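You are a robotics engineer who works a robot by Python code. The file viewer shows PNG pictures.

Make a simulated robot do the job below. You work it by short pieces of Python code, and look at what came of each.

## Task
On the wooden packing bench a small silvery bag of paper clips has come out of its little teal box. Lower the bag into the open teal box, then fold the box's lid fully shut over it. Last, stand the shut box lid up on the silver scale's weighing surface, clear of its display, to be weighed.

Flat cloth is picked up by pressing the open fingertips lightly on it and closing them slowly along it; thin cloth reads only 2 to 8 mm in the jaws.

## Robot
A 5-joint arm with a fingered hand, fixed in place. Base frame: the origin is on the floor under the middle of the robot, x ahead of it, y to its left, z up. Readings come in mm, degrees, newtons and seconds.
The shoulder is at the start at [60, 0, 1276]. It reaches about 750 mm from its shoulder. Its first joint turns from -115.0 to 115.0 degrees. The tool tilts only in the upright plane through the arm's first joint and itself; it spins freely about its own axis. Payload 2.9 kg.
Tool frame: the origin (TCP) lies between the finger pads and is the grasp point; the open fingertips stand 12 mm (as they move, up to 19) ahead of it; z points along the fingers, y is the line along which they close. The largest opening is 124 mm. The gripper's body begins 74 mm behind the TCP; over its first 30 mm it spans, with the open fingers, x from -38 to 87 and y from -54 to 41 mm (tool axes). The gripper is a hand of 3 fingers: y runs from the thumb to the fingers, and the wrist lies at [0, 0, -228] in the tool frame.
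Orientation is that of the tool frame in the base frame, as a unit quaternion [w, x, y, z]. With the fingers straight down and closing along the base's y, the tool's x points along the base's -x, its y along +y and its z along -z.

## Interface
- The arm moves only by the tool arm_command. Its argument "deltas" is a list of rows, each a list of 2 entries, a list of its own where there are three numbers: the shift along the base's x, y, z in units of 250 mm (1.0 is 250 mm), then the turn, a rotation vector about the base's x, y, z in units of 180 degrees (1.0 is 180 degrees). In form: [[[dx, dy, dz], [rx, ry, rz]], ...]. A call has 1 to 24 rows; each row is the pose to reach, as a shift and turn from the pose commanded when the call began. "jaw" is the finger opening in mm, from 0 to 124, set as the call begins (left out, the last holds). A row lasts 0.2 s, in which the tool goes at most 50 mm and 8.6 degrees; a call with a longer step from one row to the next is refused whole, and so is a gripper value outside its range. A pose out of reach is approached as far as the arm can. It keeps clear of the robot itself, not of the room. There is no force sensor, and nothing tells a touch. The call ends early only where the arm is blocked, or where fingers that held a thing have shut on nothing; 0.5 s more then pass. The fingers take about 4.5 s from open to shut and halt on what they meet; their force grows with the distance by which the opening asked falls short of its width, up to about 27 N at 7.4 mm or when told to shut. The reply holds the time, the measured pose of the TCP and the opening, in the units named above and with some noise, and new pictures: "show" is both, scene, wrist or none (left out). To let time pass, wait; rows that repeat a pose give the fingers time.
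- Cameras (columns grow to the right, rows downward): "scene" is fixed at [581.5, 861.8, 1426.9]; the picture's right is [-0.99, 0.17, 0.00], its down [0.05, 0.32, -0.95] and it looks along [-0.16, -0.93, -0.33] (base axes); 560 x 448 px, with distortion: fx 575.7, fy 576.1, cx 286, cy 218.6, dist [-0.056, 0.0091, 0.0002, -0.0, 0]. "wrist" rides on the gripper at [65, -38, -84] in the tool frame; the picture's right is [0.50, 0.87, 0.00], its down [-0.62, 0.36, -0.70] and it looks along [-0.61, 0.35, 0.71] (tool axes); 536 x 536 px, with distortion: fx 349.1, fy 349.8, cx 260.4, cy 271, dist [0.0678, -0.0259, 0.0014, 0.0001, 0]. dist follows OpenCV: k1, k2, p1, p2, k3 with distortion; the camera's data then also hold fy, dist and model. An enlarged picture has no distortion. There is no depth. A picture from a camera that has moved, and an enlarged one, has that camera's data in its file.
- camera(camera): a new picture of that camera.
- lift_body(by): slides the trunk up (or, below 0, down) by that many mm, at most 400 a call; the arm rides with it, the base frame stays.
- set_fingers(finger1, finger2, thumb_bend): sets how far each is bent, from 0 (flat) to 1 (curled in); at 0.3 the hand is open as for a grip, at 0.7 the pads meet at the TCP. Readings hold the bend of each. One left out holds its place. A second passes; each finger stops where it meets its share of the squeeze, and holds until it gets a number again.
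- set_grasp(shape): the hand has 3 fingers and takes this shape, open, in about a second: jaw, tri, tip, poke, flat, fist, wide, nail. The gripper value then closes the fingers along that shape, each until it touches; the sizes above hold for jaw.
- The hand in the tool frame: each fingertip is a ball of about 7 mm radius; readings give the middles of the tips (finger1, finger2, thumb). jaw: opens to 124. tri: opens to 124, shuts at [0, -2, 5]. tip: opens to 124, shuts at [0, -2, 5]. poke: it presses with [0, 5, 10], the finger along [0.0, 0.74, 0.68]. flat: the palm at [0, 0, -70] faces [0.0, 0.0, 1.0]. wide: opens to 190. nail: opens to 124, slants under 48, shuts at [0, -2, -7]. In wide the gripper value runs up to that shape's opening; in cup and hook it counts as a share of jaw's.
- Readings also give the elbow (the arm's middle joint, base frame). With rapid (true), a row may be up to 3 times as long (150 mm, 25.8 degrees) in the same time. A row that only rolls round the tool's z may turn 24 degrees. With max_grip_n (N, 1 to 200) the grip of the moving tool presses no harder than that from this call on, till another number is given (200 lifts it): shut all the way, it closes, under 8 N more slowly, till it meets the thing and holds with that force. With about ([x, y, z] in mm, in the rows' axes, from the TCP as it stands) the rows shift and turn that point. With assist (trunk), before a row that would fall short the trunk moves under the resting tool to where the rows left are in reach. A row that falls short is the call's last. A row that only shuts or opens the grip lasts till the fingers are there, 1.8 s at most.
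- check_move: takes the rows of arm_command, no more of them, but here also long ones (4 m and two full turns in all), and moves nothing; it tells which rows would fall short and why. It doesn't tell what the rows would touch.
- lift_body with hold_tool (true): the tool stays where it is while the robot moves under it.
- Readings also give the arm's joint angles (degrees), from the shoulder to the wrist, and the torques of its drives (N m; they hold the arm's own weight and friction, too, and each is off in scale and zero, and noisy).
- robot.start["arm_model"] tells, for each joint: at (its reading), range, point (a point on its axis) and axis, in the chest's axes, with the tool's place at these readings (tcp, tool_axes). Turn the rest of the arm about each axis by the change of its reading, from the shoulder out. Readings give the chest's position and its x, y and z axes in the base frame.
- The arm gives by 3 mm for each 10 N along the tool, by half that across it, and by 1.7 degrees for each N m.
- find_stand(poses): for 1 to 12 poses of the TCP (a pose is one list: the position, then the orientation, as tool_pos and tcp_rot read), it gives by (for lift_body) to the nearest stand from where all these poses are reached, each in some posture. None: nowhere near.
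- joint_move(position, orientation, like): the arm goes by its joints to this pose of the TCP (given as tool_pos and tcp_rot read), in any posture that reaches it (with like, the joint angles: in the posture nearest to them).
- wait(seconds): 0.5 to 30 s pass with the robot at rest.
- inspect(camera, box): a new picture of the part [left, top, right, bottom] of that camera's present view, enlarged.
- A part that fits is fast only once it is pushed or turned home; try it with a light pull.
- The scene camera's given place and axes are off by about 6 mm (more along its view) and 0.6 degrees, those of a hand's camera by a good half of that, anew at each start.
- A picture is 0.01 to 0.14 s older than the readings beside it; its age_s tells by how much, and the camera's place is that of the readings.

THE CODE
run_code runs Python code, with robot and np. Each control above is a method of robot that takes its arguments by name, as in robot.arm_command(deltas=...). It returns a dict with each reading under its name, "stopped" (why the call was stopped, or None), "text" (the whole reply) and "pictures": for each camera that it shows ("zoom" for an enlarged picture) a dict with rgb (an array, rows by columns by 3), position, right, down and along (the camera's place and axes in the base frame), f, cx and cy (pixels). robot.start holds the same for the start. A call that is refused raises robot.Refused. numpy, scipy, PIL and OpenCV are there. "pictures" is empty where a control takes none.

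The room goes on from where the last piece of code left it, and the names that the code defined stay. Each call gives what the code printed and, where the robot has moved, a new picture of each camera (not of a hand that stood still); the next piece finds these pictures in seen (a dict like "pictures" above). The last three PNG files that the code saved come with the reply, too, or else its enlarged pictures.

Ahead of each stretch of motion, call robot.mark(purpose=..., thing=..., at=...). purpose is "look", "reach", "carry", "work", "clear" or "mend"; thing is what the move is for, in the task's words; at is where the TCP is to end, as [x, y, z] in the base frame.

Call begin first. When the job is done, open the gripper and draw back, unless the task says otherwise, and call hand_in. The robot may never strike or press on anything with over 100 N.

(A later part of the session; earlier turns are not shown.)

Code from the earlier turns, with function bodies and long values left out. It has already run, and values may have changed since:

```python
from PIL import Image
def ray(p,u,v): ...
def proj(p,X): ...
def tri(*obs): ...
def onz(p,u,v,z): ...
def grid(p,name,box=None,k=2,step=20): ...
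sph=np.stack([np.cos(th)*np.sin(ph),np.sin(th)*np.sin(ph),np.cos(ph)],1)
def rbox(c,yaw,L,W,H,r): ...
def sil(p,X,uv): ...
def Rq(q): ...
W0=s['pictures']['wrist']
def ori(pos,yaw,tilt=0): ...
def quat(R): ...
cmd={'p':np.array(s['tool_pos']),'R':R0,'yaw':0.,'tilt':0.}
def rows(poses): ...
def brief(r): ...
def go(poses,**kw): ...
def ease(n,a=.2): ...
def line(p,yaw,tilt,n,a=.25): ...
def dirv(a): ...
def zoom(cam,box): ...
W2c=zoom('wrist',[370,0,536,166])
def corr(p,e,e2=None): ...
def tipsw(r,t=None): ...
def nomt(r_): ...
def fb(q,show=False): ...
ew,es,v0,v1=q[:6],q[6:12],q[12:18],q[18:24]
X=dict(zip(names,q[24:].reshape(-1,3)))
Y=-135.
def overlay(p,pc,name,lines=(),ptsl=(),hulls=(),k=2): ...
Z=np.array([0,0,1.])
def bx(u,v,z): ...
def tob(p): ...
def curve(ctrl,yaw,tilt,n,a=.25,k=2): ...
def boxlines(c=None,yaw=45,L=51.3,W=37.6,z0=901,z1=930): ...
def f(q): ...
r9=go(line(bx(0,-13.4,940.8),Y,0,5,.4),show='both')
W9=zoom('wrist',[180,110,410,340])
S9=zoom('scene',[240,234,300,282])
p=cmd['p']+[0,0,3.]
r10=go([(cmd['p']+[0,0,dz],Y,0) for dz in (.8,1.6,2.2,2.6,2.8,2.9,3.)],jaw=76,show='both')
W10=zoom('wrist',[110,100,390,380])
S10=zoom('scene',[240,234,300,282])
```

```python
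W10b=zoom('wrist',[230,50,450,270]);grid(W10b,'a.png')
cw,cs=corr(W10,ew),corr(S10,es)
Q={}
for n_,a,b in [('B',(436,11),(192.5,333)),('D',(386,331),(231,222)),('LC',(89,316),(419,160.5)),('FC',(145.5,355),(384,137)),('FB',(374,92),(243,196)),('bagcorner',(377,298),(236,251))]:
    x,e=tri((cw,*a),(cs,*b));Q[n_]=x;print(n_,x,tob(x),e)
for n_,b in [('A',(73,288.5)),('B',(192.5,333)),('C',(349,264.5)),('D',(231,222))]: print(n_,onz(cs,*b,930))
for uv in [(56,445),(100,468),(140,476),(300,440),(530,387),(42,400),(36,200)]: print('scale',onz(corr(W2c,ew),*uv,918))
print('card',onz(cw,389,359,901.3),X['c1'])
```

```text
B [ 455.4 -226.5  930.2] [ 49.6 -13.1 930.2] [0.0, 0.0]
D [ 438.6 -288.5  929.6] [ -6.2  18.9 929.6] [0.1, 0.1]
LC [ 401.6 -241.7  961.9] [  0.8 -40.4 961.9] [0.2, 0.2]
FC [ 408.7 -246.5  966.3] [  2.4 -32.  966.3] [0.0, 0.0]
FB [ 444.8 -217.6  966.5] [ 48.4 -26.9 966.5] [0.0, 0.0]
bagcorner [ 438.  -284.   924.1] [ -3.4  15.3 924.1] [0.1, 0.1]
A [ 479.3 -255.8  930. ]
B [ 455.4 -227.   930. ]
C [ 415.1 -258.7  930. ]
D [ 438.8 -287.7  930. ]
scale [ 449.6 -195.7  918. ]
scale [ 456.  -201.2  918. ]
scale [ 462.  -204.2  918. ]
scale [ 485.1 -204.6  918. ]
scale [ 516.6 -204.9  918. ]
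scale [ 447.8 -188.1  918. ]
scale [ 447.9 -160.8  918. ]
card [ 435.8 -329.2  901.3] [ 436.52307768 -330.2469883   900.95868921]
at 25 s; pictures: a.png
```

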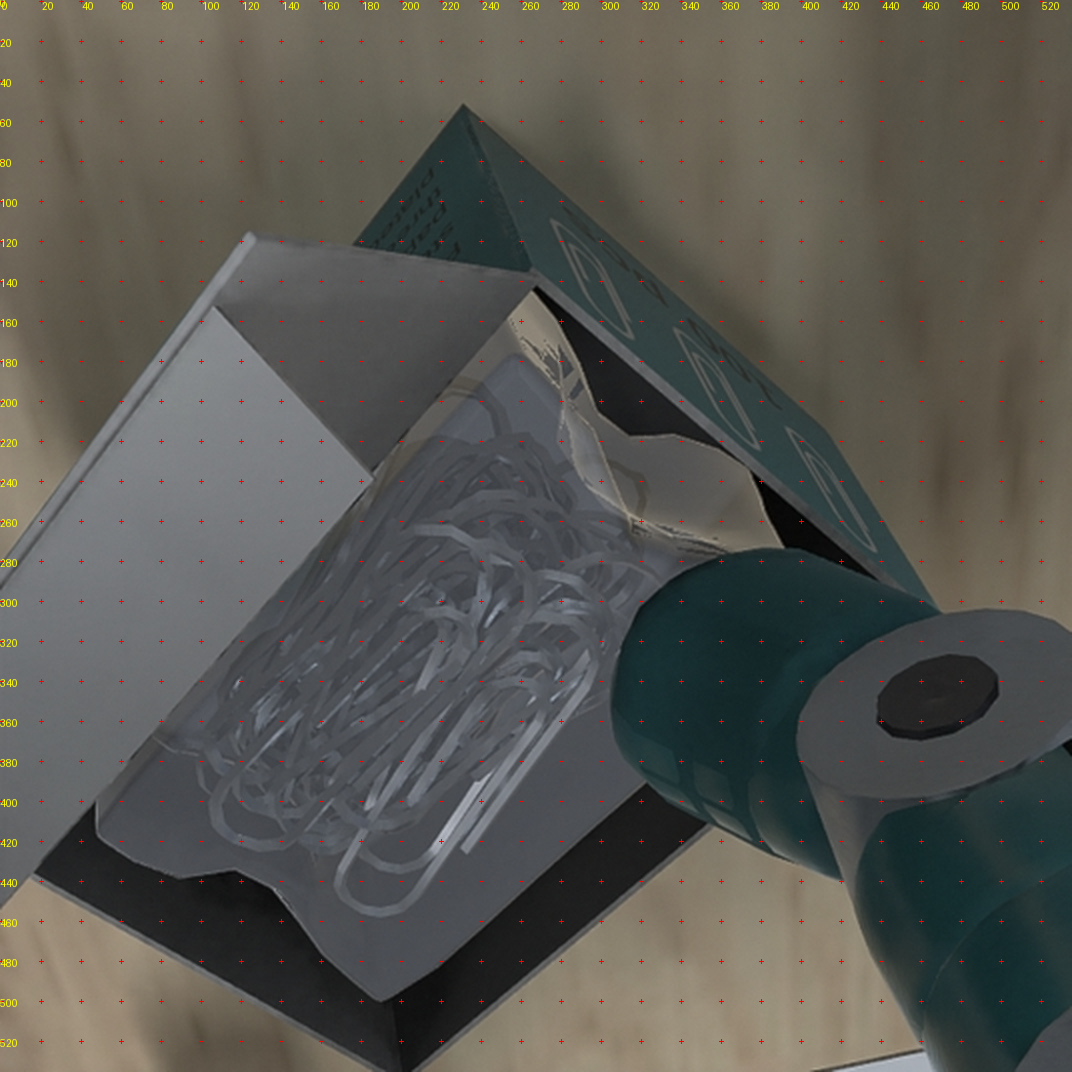

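```python
BC=np.array([447.3,-257.5,0]);BY=38.2;U=dirv(BY);V=dirv(BY-90);M=np.stack([U,V,Z],1)
TH=np.array([-0.3,-44.9,4.5]);F1=np.array([39,23,4.8]);F2=np.array([-39.3,22,4.8])
def tcp_for(tip,yaw,tilt,loc=TH):
    p=np.array(tip,float)
    for _ in range(8): p=tip-ori(p,yaw,tilt).apply(loc)
    return (p,yaw,tilt)
def arc(th,s_=29,off=7.7,u=0):
    t=np.radians(th);return bx(u,-18.8+s_*np.cos(t)-off*np.sin(t),930+s_*np.sin(t)+off*np.cos(t))
Y2=BY-150
cur=cmd['p']+cmd['R'].apply(TH);print(tob(cur))
plan=[(cur+[0,0,2.5],Y,.5),(cur+1.5*U+6*Z,Y+1,2),(bx(-22,-57,947),Y+6,3.5),(bx(-13,-55,947.5),Y+13,5),(bx(-5,-52,947.5),Y+19,6),(bx(-1,-48,947.5),Y2-1,7),(arc(129),Y2,7.5)]
plan+=[(arc(t),Y2,min(10,7.5+.4*(i+1))) for i,t in enumerate([122,114,106,98,90,82,74,66,59,55])]
path=[tcp_for(*x) for x in plan]
for p,y,t in path:
    R_=ori(p,y,t);print(tob(p+R_.apply(TH)),tob(p+R_.apply(F1)),tob(p+R_.apply(F2)))
print(robot.check_move(deltas=rows(path+[tcp_for(arc(t),Y2,10) for t in (40,25,10,0,-5)]))['text'])
Image.fromarray(r10['pictures']['wrist']['rgb']).save('a.png')
```

```text
[-29.3 -58.3 939.3]
[-29.3 -58.3 941.8] [ 17.7   4.4 942.1] [-60.1  12.7 942. ]
[-27.8 -58.3 945.3] [ 20.3   3.6 947.5] [-57.4  13.2 947.1]
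[-22. -57. 947.] [ 31.3   0.4 951. ] [-45.2  16.8 950.6]
[-13.  -55.  947.5] [ 46.9  -4.6 953.1] [-27.1  20.9 953.1]
[ -5.  -52.  947.5] [ 59.8  -8.3 953.9] [-11.1  24.9 954.5]
[ -1.  -48.  947.5] [ 66.1  -8.1 954.7] [ -2.9  29.  955.9]
[ -0.  -43.  947.7] [ 67.8  -4.3 955.3] [ -0.5  33.9 956.8]
[  0.  -40.7 950.5] [ 67.8  -2.  958.6] [ -0.6  36.1 960.1]
[  0.  -37.6 953.4] [ 67.8   1.  961.8] [ -0.6  39.1 963.5]
[ -0.  -34.2 955.8] [ 67.8   4.3 964.6] [ -0.6  42.5 966.4]
[ -0.  -30.5 957.6] [ 67.7   8.  966.9] [ -0.6  46.2 968.8]
[ -0.  -26.5 959. ] [ 67.7  11.9 968.7] [ -0.7  50.1 970.7]
[  0.  -22.4 959.8] [ 67.7  16.  969.8] [ -0.7  54.1 972. ]
[ -0.  -18.2 960. ] [ 67.7  20.1 970.1] [ -0.7  58.2 972.3]
[  0.  -14.  959.6] [ 67.7  24.3 969.7] [ -0.7  62.4 972. ]
[ -0.  -10.5 958.8] [ 67.7  27.9 968.9] [ -0.7  66.  971.2]
[  0.   -8.5 958.2] [ 67.7  29.9 968.2] [ -0.7  68.  970.5]
every row is in reach
fingertips at the last pose, as now bent (base frame): [[531.0, -254.0, 945.0], [501.0, -326.0, 947.0], [454.0, -265.0, 934.0]]
at 25 s; pictures: scene, wrist, a.png
```

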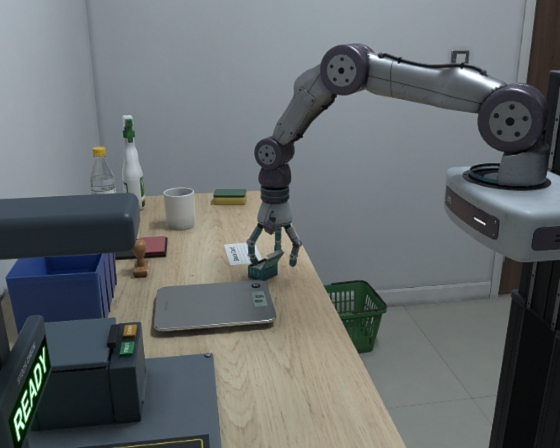

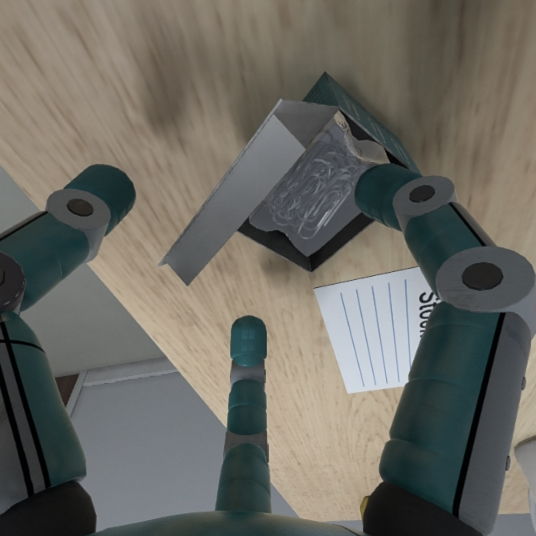

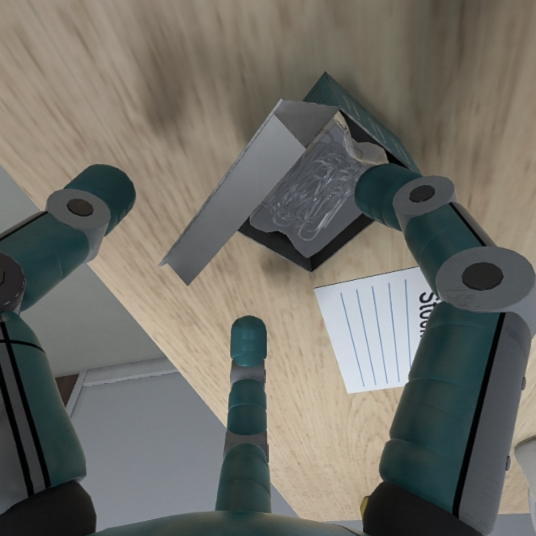

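```python
robot.mark(purpose='work',thing="box's lid",at=tcp_for(arc(0),Y2,10)[0].tolist())
r11=go(path[:-3],show='both')
print([tob(t) for t in tipsw(r11)])
W11=zoom('wrist',[0,20,300,320]);S11=zoom('scene',[228,232,298,288])
hl=[t+7*sph for t in tipsw(r11)]
overlay(W11,corr(W11,ew),'a.png',lines=boxlines(yaw=BY),hulls=hl);overlay(S11,corr(S11,es),'b.png',lines=boxlines(yaw=BY),hulls=hl)
```

```text
{'stopped': None, 'clock': 27.8, 'tool_pos': [476.1, -256.8, 971.8], 'tcp_rot': [0.077, 0.825, 0.559, 0.033], 'width': 78.7, 'bend': [0.45, 0.45, 0.44], 'fingertips': [[39.0, 23.8, 4.6], [-39.4, 21.5, 4.9], [-0.3, -44.9, 4.5]], 'joint angles': [31.8, 68.3, 0.0, 73.4, 0.0, 28.6, -10.0], 'joint torques': [0.45, -11.0, 0.22, -1.56, -0.01, -0.36, -0.05], 'chest position': [1.1, -0.3, 1276.5]}
cmd [ 476.6 -258.8  972.1] -111.8 10
[array([ 68.9,  18.9, 969.9]), array([ -0.1,  56. , 971.7]), array([  0.8, -20.2, 960. ])]
at 28 s; pictures: scene, wrist, a.png, b.png
```

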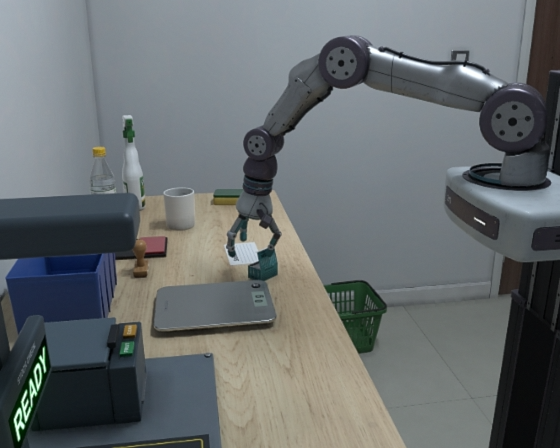

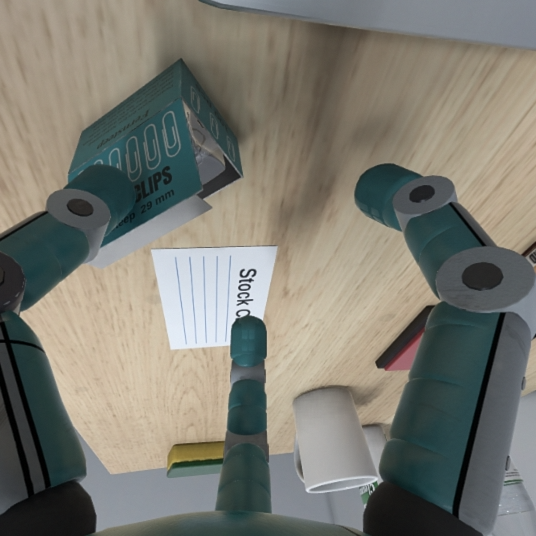

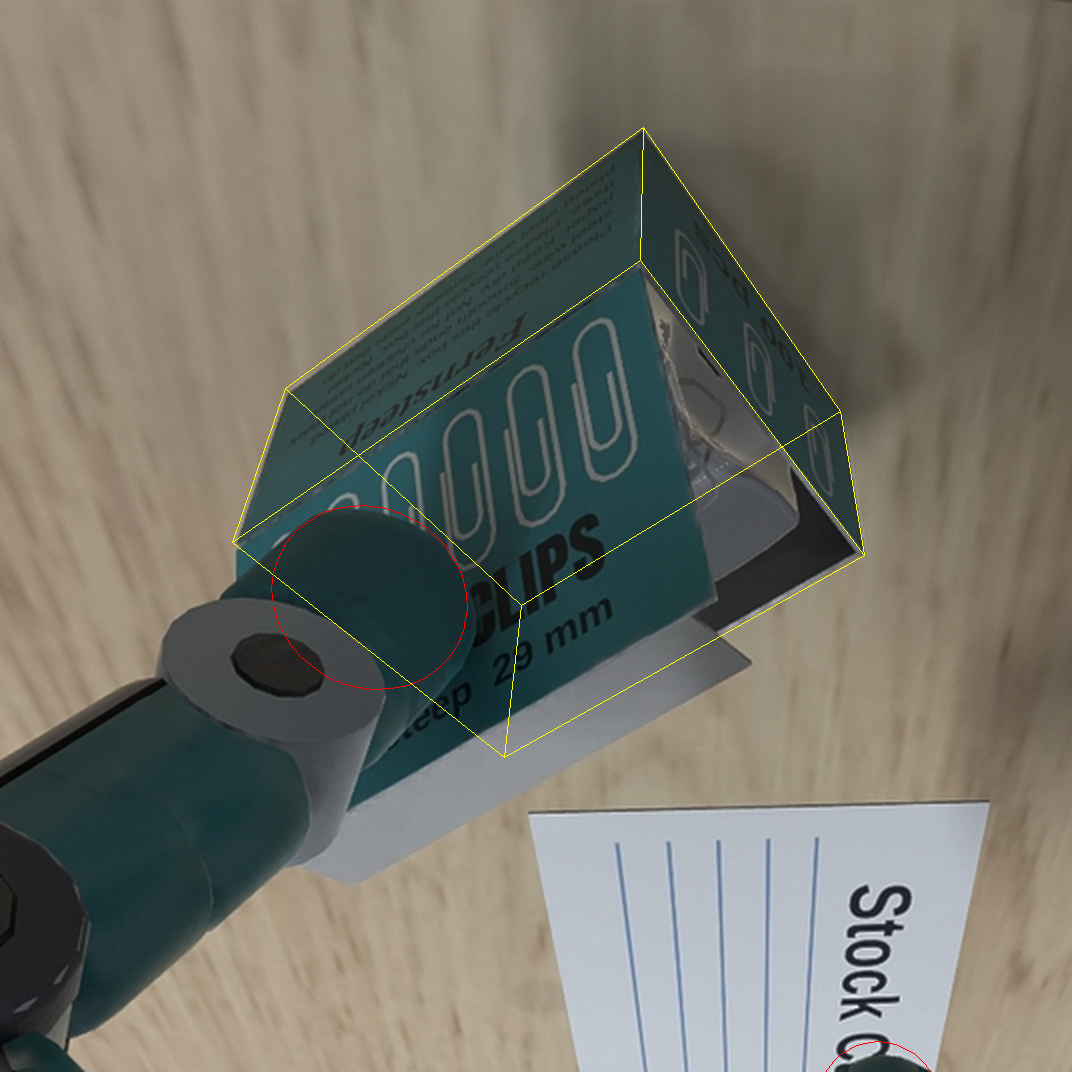

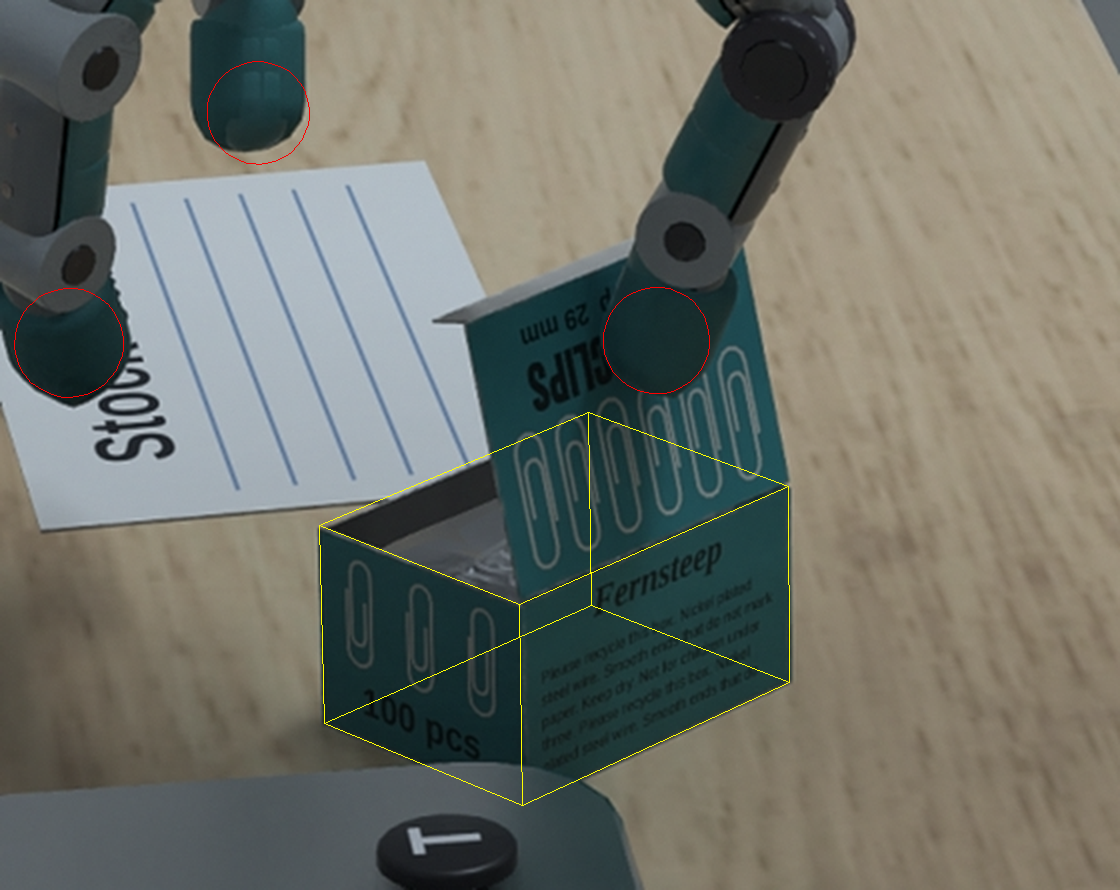

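```python
path=[tcp_for(arc(t,s_),Y2,10) for t,s_ in [(69,29),(61,29),(52,29),(43,29),(34,29),(26,29),(19,28.7),(13,28.2),(8,27.7),(4,27.3),(1.5,27.1),(0,27)]]
r12=go(path,show='both')
print([tob(t) for t in tipsw(r12)])
W11=zoom('wrist',[0,20,300,320]);S11=zoom('scene',[232,243,288,288])
hl=[t+7*sph for t in tipsw(r12)]
overlay(W11,corr(W11,ew),'a.png',lines=boxlines(yaw=BY)[1:2]);overlay(S11,corr(S11,es),'b.png',lines=boxlines(yaw=BY)[1:2])
```

```text
{'stopped': None, 'clock': 30.5, 'tool_pos': [492.7, -279.9, 950.6], 'tcp_rot': [0.078, 0.825, 0.559, 0.032], 'width': 78.6, 'bend': [0.45, 0.45, 0.45], 'fingertips': [[39.0, 23.8, 4.6], [-39.4, 21.5, 4.9], [-0.3, -44.0, 5.1]], 'joint angles': [32.9, 76.4, 0.0, 58.6, 0.0, 35.3, -11.1], 'joint torques': [-0.04, -11.17, 0.24, -1.52, 0.01, -0.24, -0.02], 'chest position': [0.9, -0.3, 1276.5]}
cmd [ 493.  -279.6  949.8] -111.8 10
[array([ 67.7,  47.3, 948.6]), array([ -1.4,  84.4, 950.7]), array([ -0. ,   9.1, 938.3])]
at 30 s; pictures: scene, wrist, a.png, b.png
```

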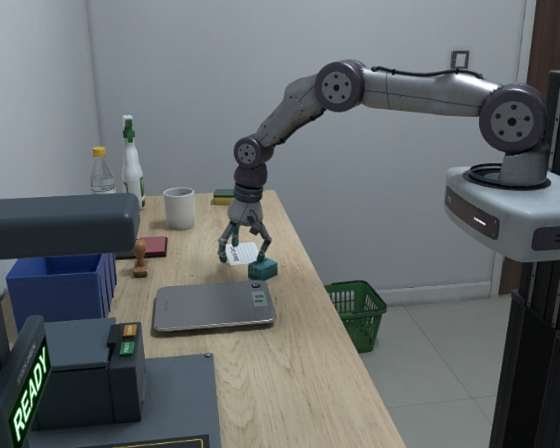

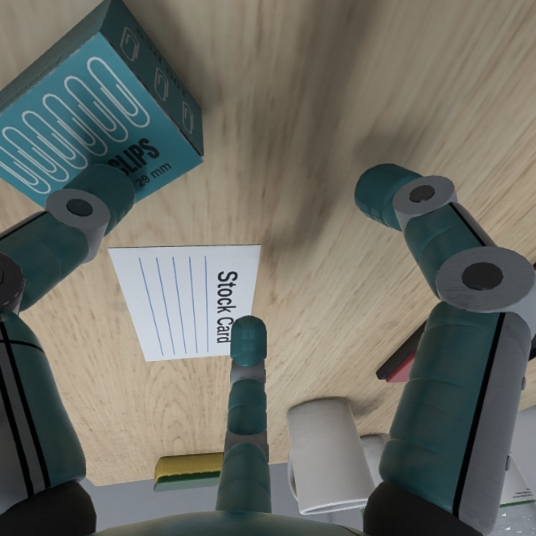

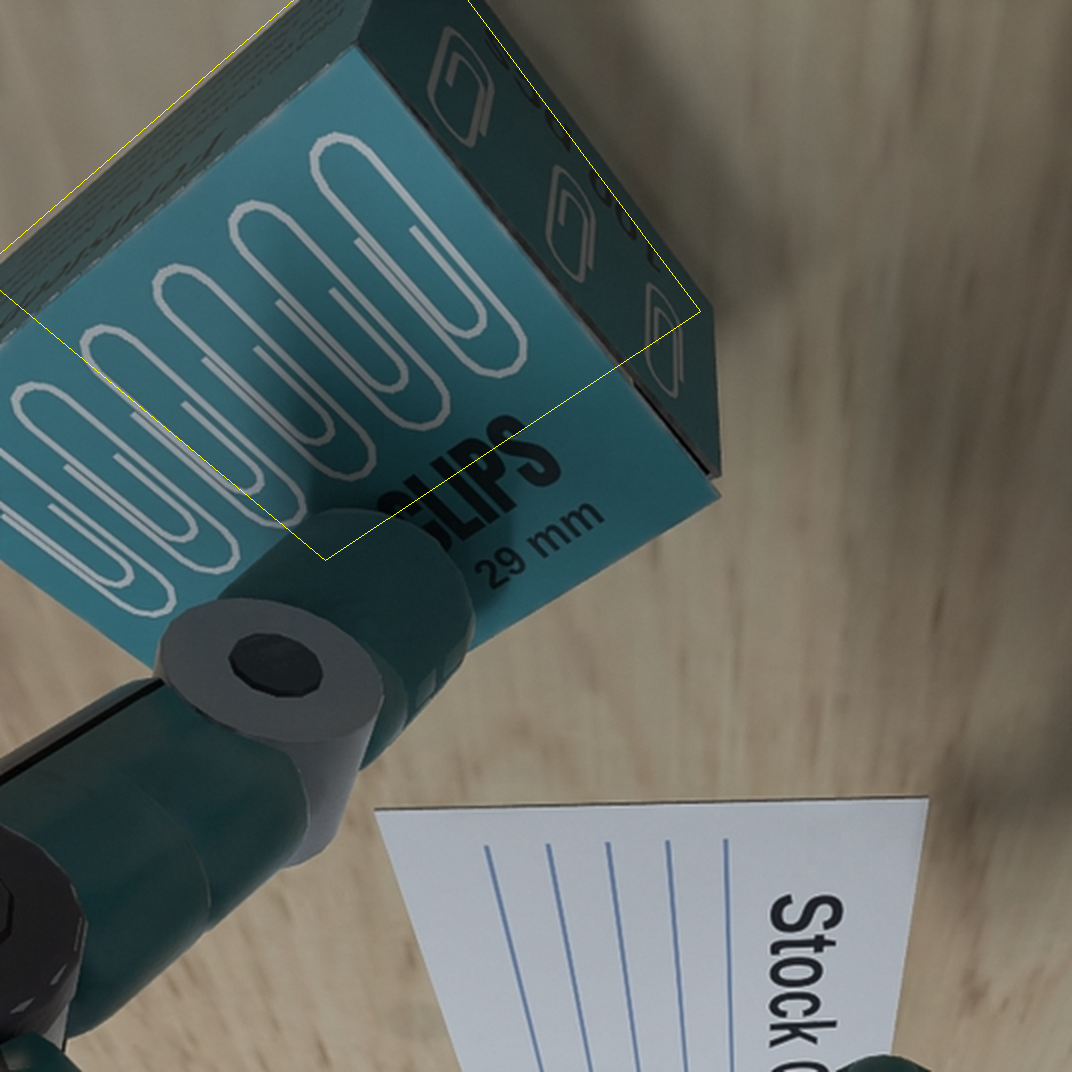

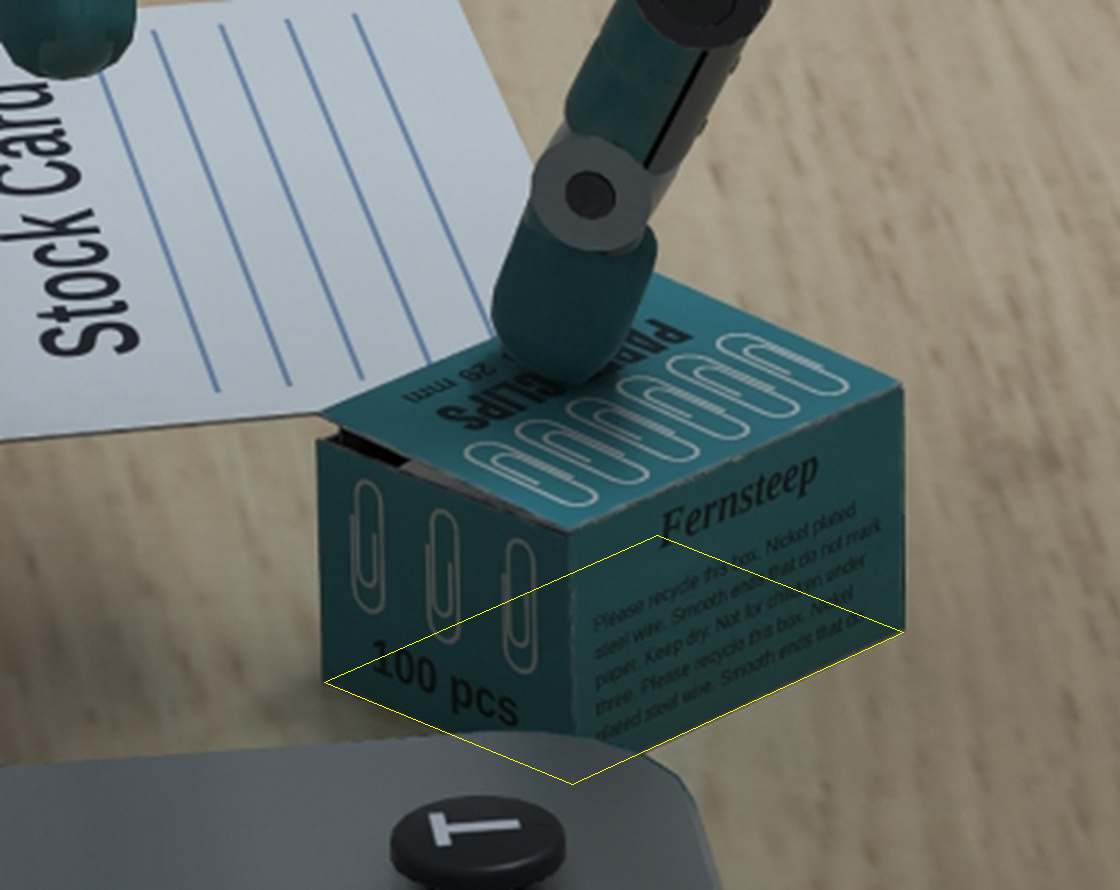

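```python
r13=go([(cmd['p']+[0,0,-dz],Y2,10) for dz in (1.2,2.2,2.8)],show='both')
print([tob(t) for t in tipsw(r13)])
W11=zoom('wrist',[70,20,240,190]);S11=zoom('scene',[232,243,288,288])
overlay(W11,corr(W11,ew),'a.png');overlay(S11,corr(S11,es),'b.png',lines=boxlines(yaw=BY)[1:2])
```

```text
{'stopped': None, 'clock': 31.3, 'tool_pos': [492.7, -278.8, 949.4], 'tcp_rot': [0.077, 0.825, 0.559, 0.032], 'width': 77.0, 'bend': [0.45, 0.45, 0.46], 'fingertips': [[39.0, 23.8, 4.6], [-39.4, 21.5, 4.9], [-0.3, -44.0, 5.1]], 'joint angles': [32.9, 77.0, 0.0, 57.9, 0.0, 35.6, -11.1], 'joint torques': [0.27, -9.01, 0.3, -1.36, 0.01, -0.19, -0.02], 'chest position': [0.3, 0.1, 1276.6]}
cmd [ 493.  -279.6  947. ] -111.8 10
[array([ 68.4,  46.4, 947.4]), array([ -0.7,  83.5, 949.4]), array([  0.7,   8.2, 937.2])]
at 32 s; pictures: scene, wrist, a.png, b.png
```

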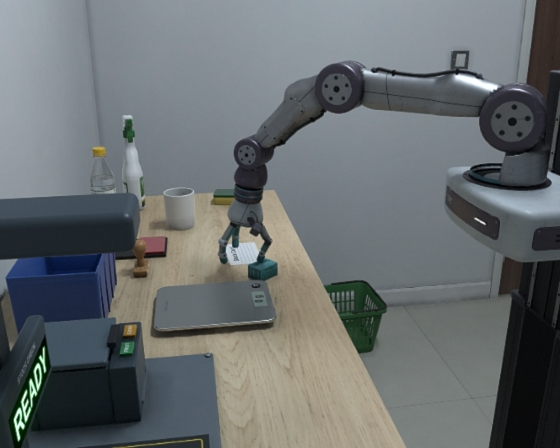

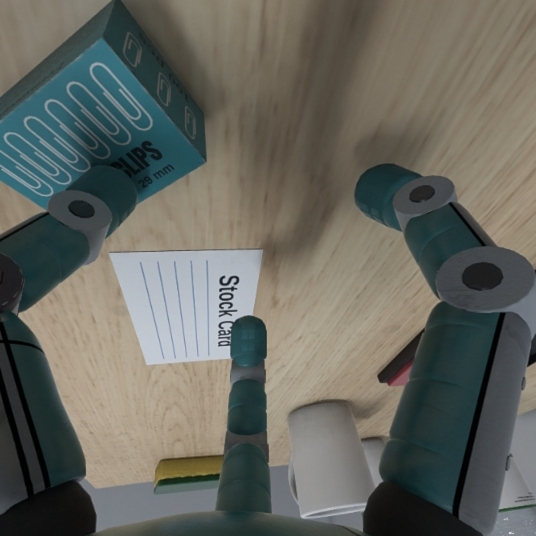

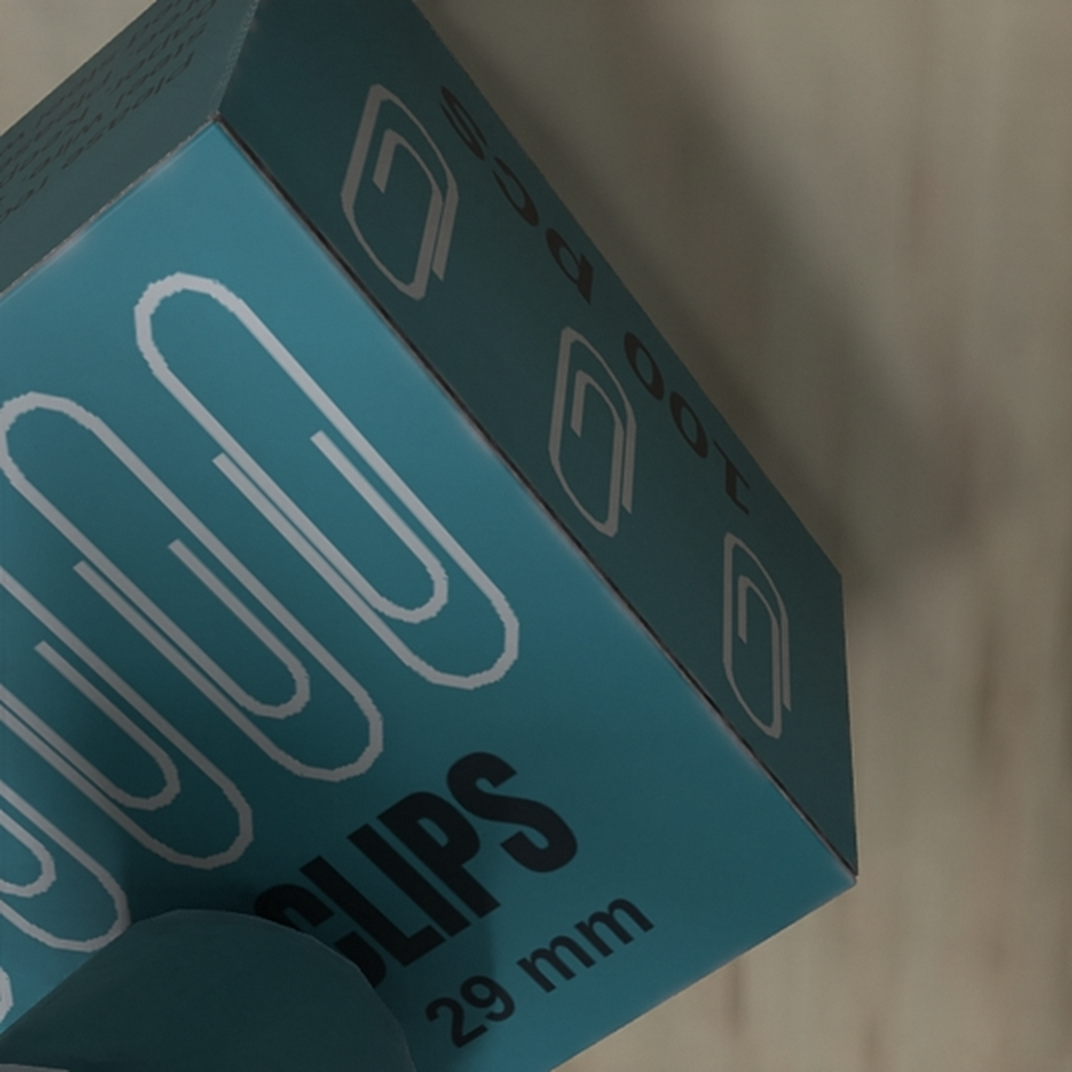

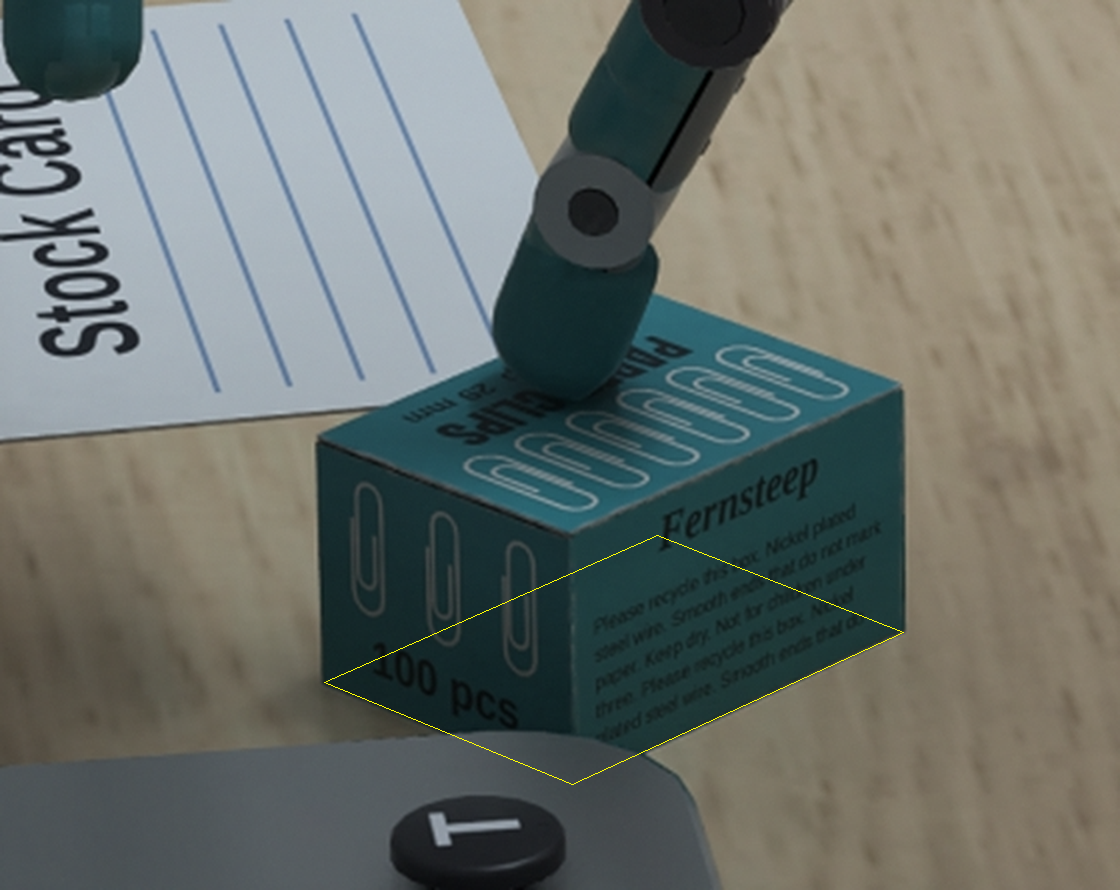

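```python
g=bx(2.6,0,921.3)
path=curve([cmd['p']+[0,0,19],bx(2.6,-1,962),g],Y2,0,13,.3)
# finish straightening the hand before the last descent
path=[(p,y,float(10*np.clip(tob(p)[1]/45.6,0,1))) for p,y,t in path]
for p,y,t in path:
    R_=ori(p,y,t);th_=tob(p+R_.apply(TH));print(th_,tob(p+R_.apply(F1)),tob(p+R_.apply(F2)),round(t,1))
for p,y,t in path[2:]:
    th_=tob(p+ori(p,y,t).apply(TH));assert np.hypot(max(0,-18.8-th_[1]),max(0,th_[2]-930.5))>12.5
robot.mark(purpose='reach',thing='shut teal box',at=g.tolist())
r14=go(path,show='both')
print([tob(t) for t in tipsw(r14)])
W12=zoom('wrist',[110,110,410,410]);S12=zoom('scene',[228,238,298,294])
overlay(W12,corr(W12,ew),'a.png',lines=boxlines(yaw=BY)[1:2]);overlay(S12,corr(S12,es),'b.png',lines=boxlines(yaw=BY)[1:2])
```

```text
[ -0.    8.2 936.2] [ 67.7  46.5 946.1] [ -0.7  84.6 948.6] 10.0
[ -0.2   7.7 940. ] [ 67.5  46.1 949.9] [ -0.9  84.1 952.3] 9.9
[ -1.3   5.2 946.2] [ 66.5  43.6 955.5] [ -1.9  81.7 957.8] 9.4
[ -4.2  -1.8 952.2] [ 63.6  36.9 960. ] [ -4.7  75.1 962. ] 7.9
[ -8.1 -11.1 955.2] [ 59.8  27.8 960.9] [ -8.5  66.  962.4] 5.9
[-12.  -20.4 955.7] [ 55.9  18.6 959.4] [-12.4  56.9 960.4] 3.9
[-15.5 -28.7 952.6] [ 52.5  10.4 954.5] [-15.9  48.7 955. ] 2.2
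[-17.9 -34.3 945.7] [ 50.    4.9 946.3] [-18.3  43.1 946.6] 1.0
[-19.3 -37.3 936.8] [ 48.7   1.9 936.8] [-19.6  40.2 936.9] 0.3
[-19.9 -38.5 928.2] [ 48.1   0.7 928. ] [-20.2  39.  928. ] 0.1
[-20.1 -38.8 921.9] [ 47.9   0.4 921.6] [-20.4  38.7 921.6] -0.0
[-20.1 -38.8 918.1] [ 47.9   0.4 917.8] [-20.4  38.7 917.8] -0.0
[-20.1 -38.7 916.8] [ 47.9   0.4 916.5] [-20.4  38.7 916.5] 0.0
{'stopped': None, 'clock': 34.8, 'tool_pos': [449.4, -255.8, 921.1], 'tcp_rot': [0.0, 0.828, 0.561, -0.001], 'width': 77.5, 'bend': [0.45, 0.45, 0.45], 'fingertips': [[39.0, 23.8, 4.6], [-39.4, 21.5, 4.9], [-0.6, -44.6, 5.0]], 'joint angles': [33.3, 78.4, 0.0, 61.6, 0.0, 39.9, -11.6], 'joint torques': [0.45, -11.04, 0.16, -1.55, -0.01, -0.21, -0.03], 'chest position': [1.0, -0.3, 1276.5]}
cmd [ 449.3 -255.9  921.3] -111.8 0.0
[array([ 48.4,   1. , 916.4]), array([-20.7,  38.3, 916.2]), array([-20.2, -38.3, 916.2])]
at 35 s; pictures: scene, wrist, a.png, b.png
```

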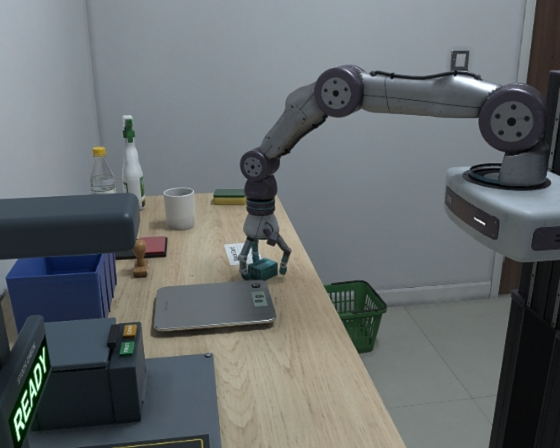

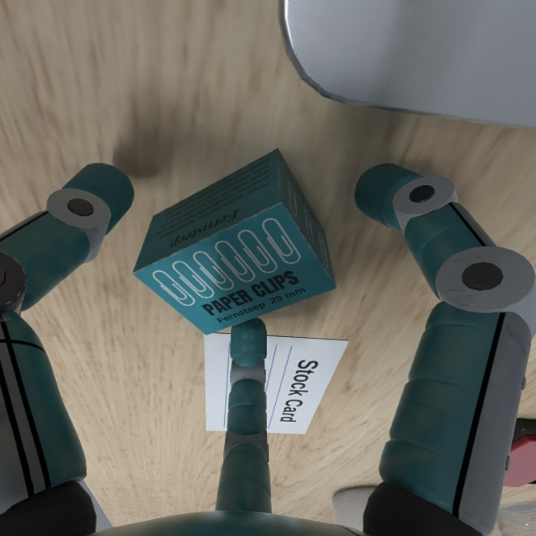

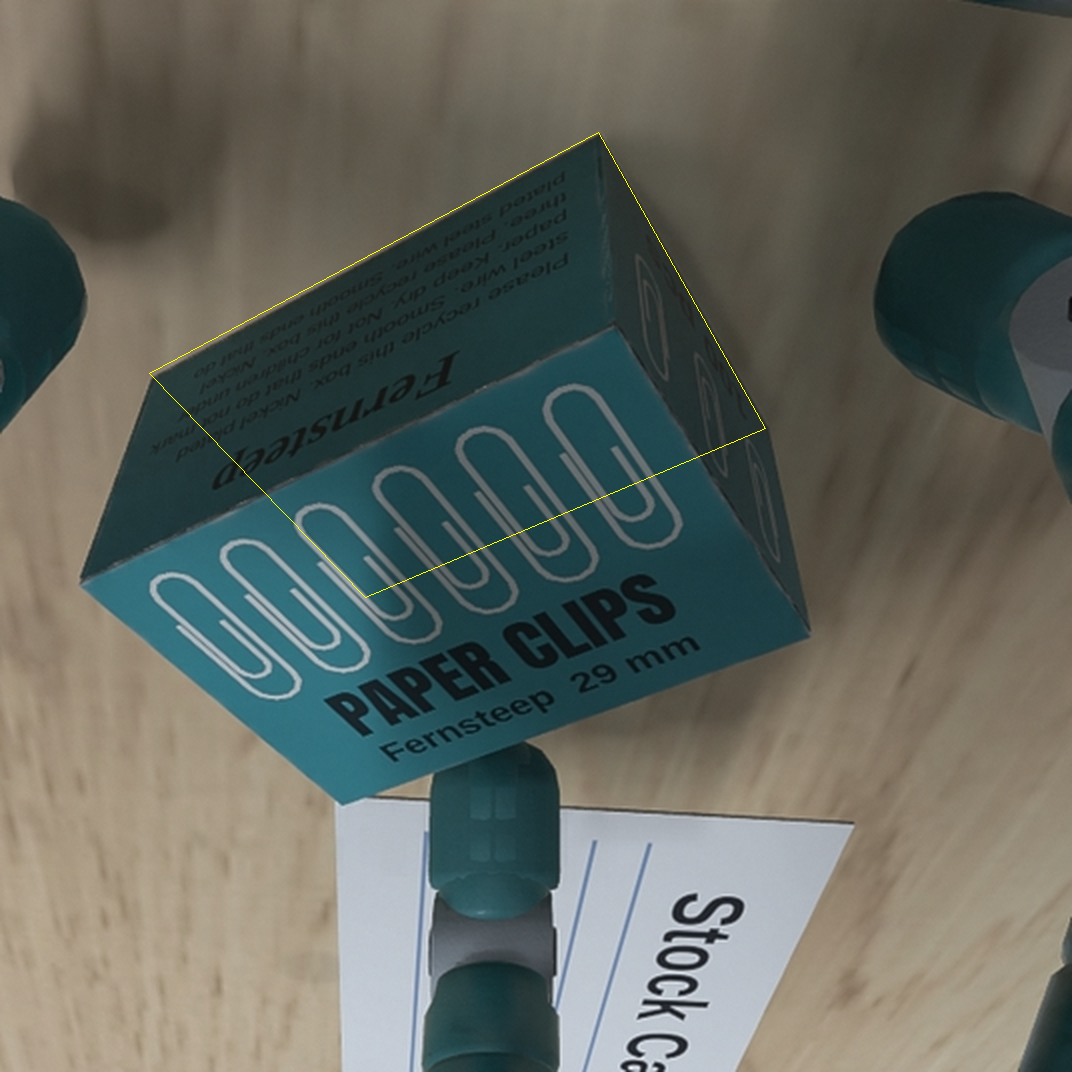

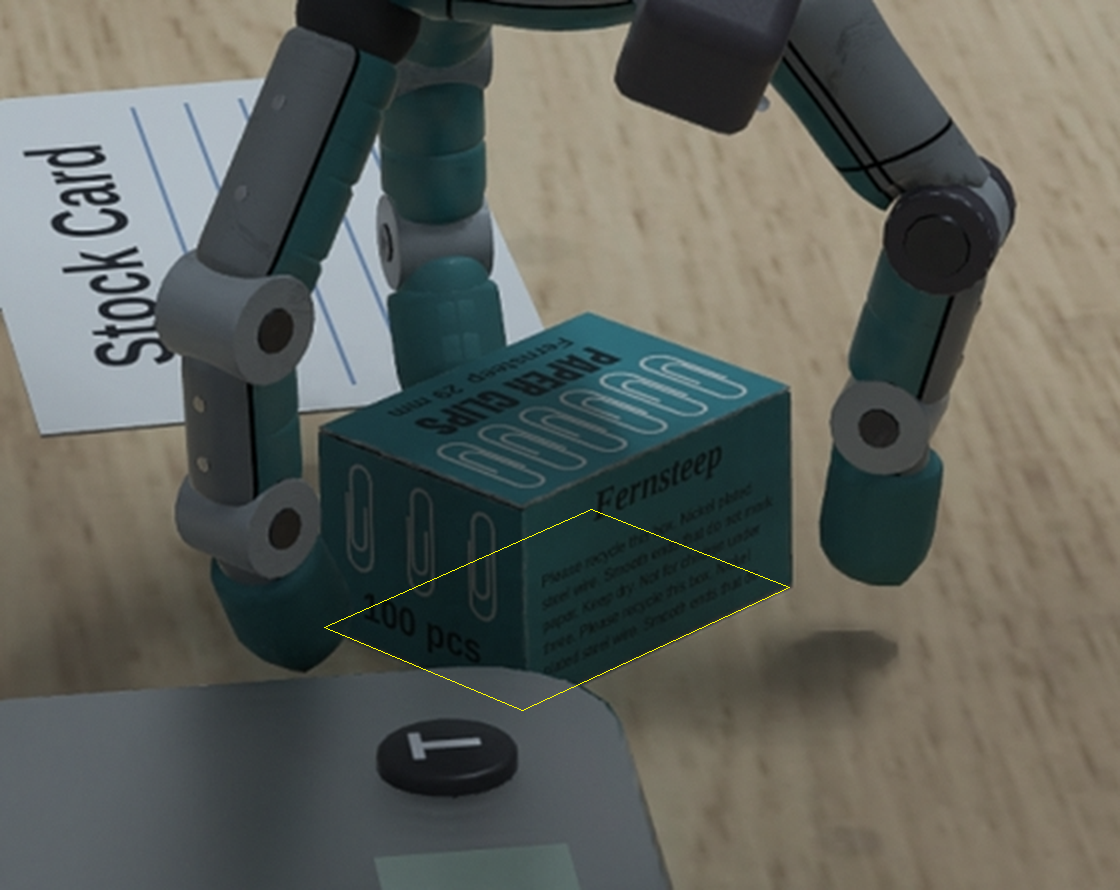

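```python
r15=go([(cmd['p'],Y2,0)],jaw=37,max_grip_n=10,show='both')
print([tob(t) for t in tipsw(r15)])
for uv in [(277,240),(358,277),(287,344),(214,317)]: print(onz(corr(W0,ew,v0),*uv,918.7))
```

```text
{'stopped': None, 'clock': 36.4, 'tool_pos': [449.3, -255.8, 920.9], 'tcp_rot': [0.0, 0.828, 0.561, -0.001], 'width': 42.9, 'bend': [0.58, 0.58, 0.56], 'fingertips': [[22.6, 13.1, 3.7], [-23.8, 12.8, 3.9], [0.5, -26.7, 4.3]], 'joint angles': [33.3, 78.5, 0.0, 61.6, 0.0, 39.8, -11.6], 'joint torques': [0.28, -11.39, 0.27, -1.74, 0.02, -0.13, -0.02], 'chest position': [1.0, -0.3, 1276.5]}
cmd [ 449.3 -255.9  921.3] -111.8 0
[array([ 28.7,  -0.1, 917.1]), array([-11.6,  22.9, 917. ]), array([-10.3, -23.5, 916.6])]
[ 443.6 -203.7  918.7]
[443.6 -46.1 918.7]
[667.4 -38.9 918.7]
[ 661.1 -206.1  918.7]
at 36 s; pictures: scene, wrist
```

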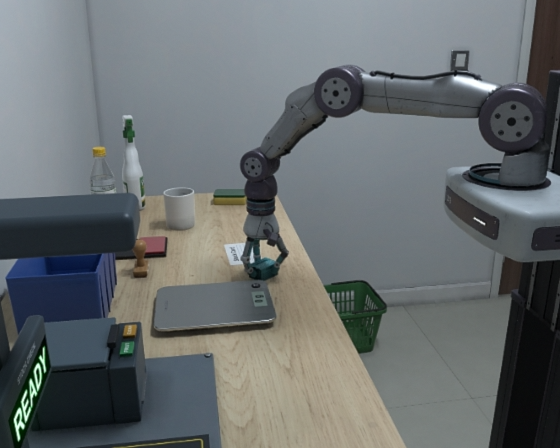

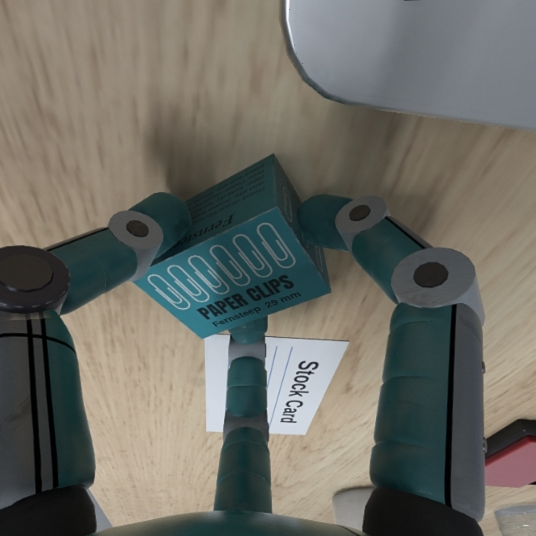

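```python
W12=zoom('wrist',[110,110,410,410]);S12=zoom('scene',[228,238,298,294])
overlay(W12,corr(W12,ew),'a.png',lines=boxlines(yaw=BY)[1:2]);overlay(S12,corr(S12,es),'b.png',lines=boxlines(yaw=BY)[1:2])
for x in (545,552,558):
    T=np.array([x,-122,939.])
    print(x,robot.check_move(deltas=rows(curve([cmd['p']+[0,0,60],T+[0,0,42],T],Y2,0,16,.3)))['text'])
```

```text
545 every row is in reach
fingertips at the last pose, as now bent (base frame): [[566.0, -106.0, 935.0], [549.0, -148.0, 935.0], [520.0, -112.0, 935.0]]
552 every row is in reach
fingertips at the last pose, as now bent (base frame): [[573.0, -106.0, 935.0], [556.0, -148.0, 935.0], [527.0, -112.0, 935.0]]
558 every row is in reach
fingertips at the last pose, as now bent (base frame): [[579.0, -106.0, 935.0], [562.0, -148.0, 935.0], [533.0, -112.0, 935.0]]
at 36 s; pictures: scene, wrist, a.png, b.png
```

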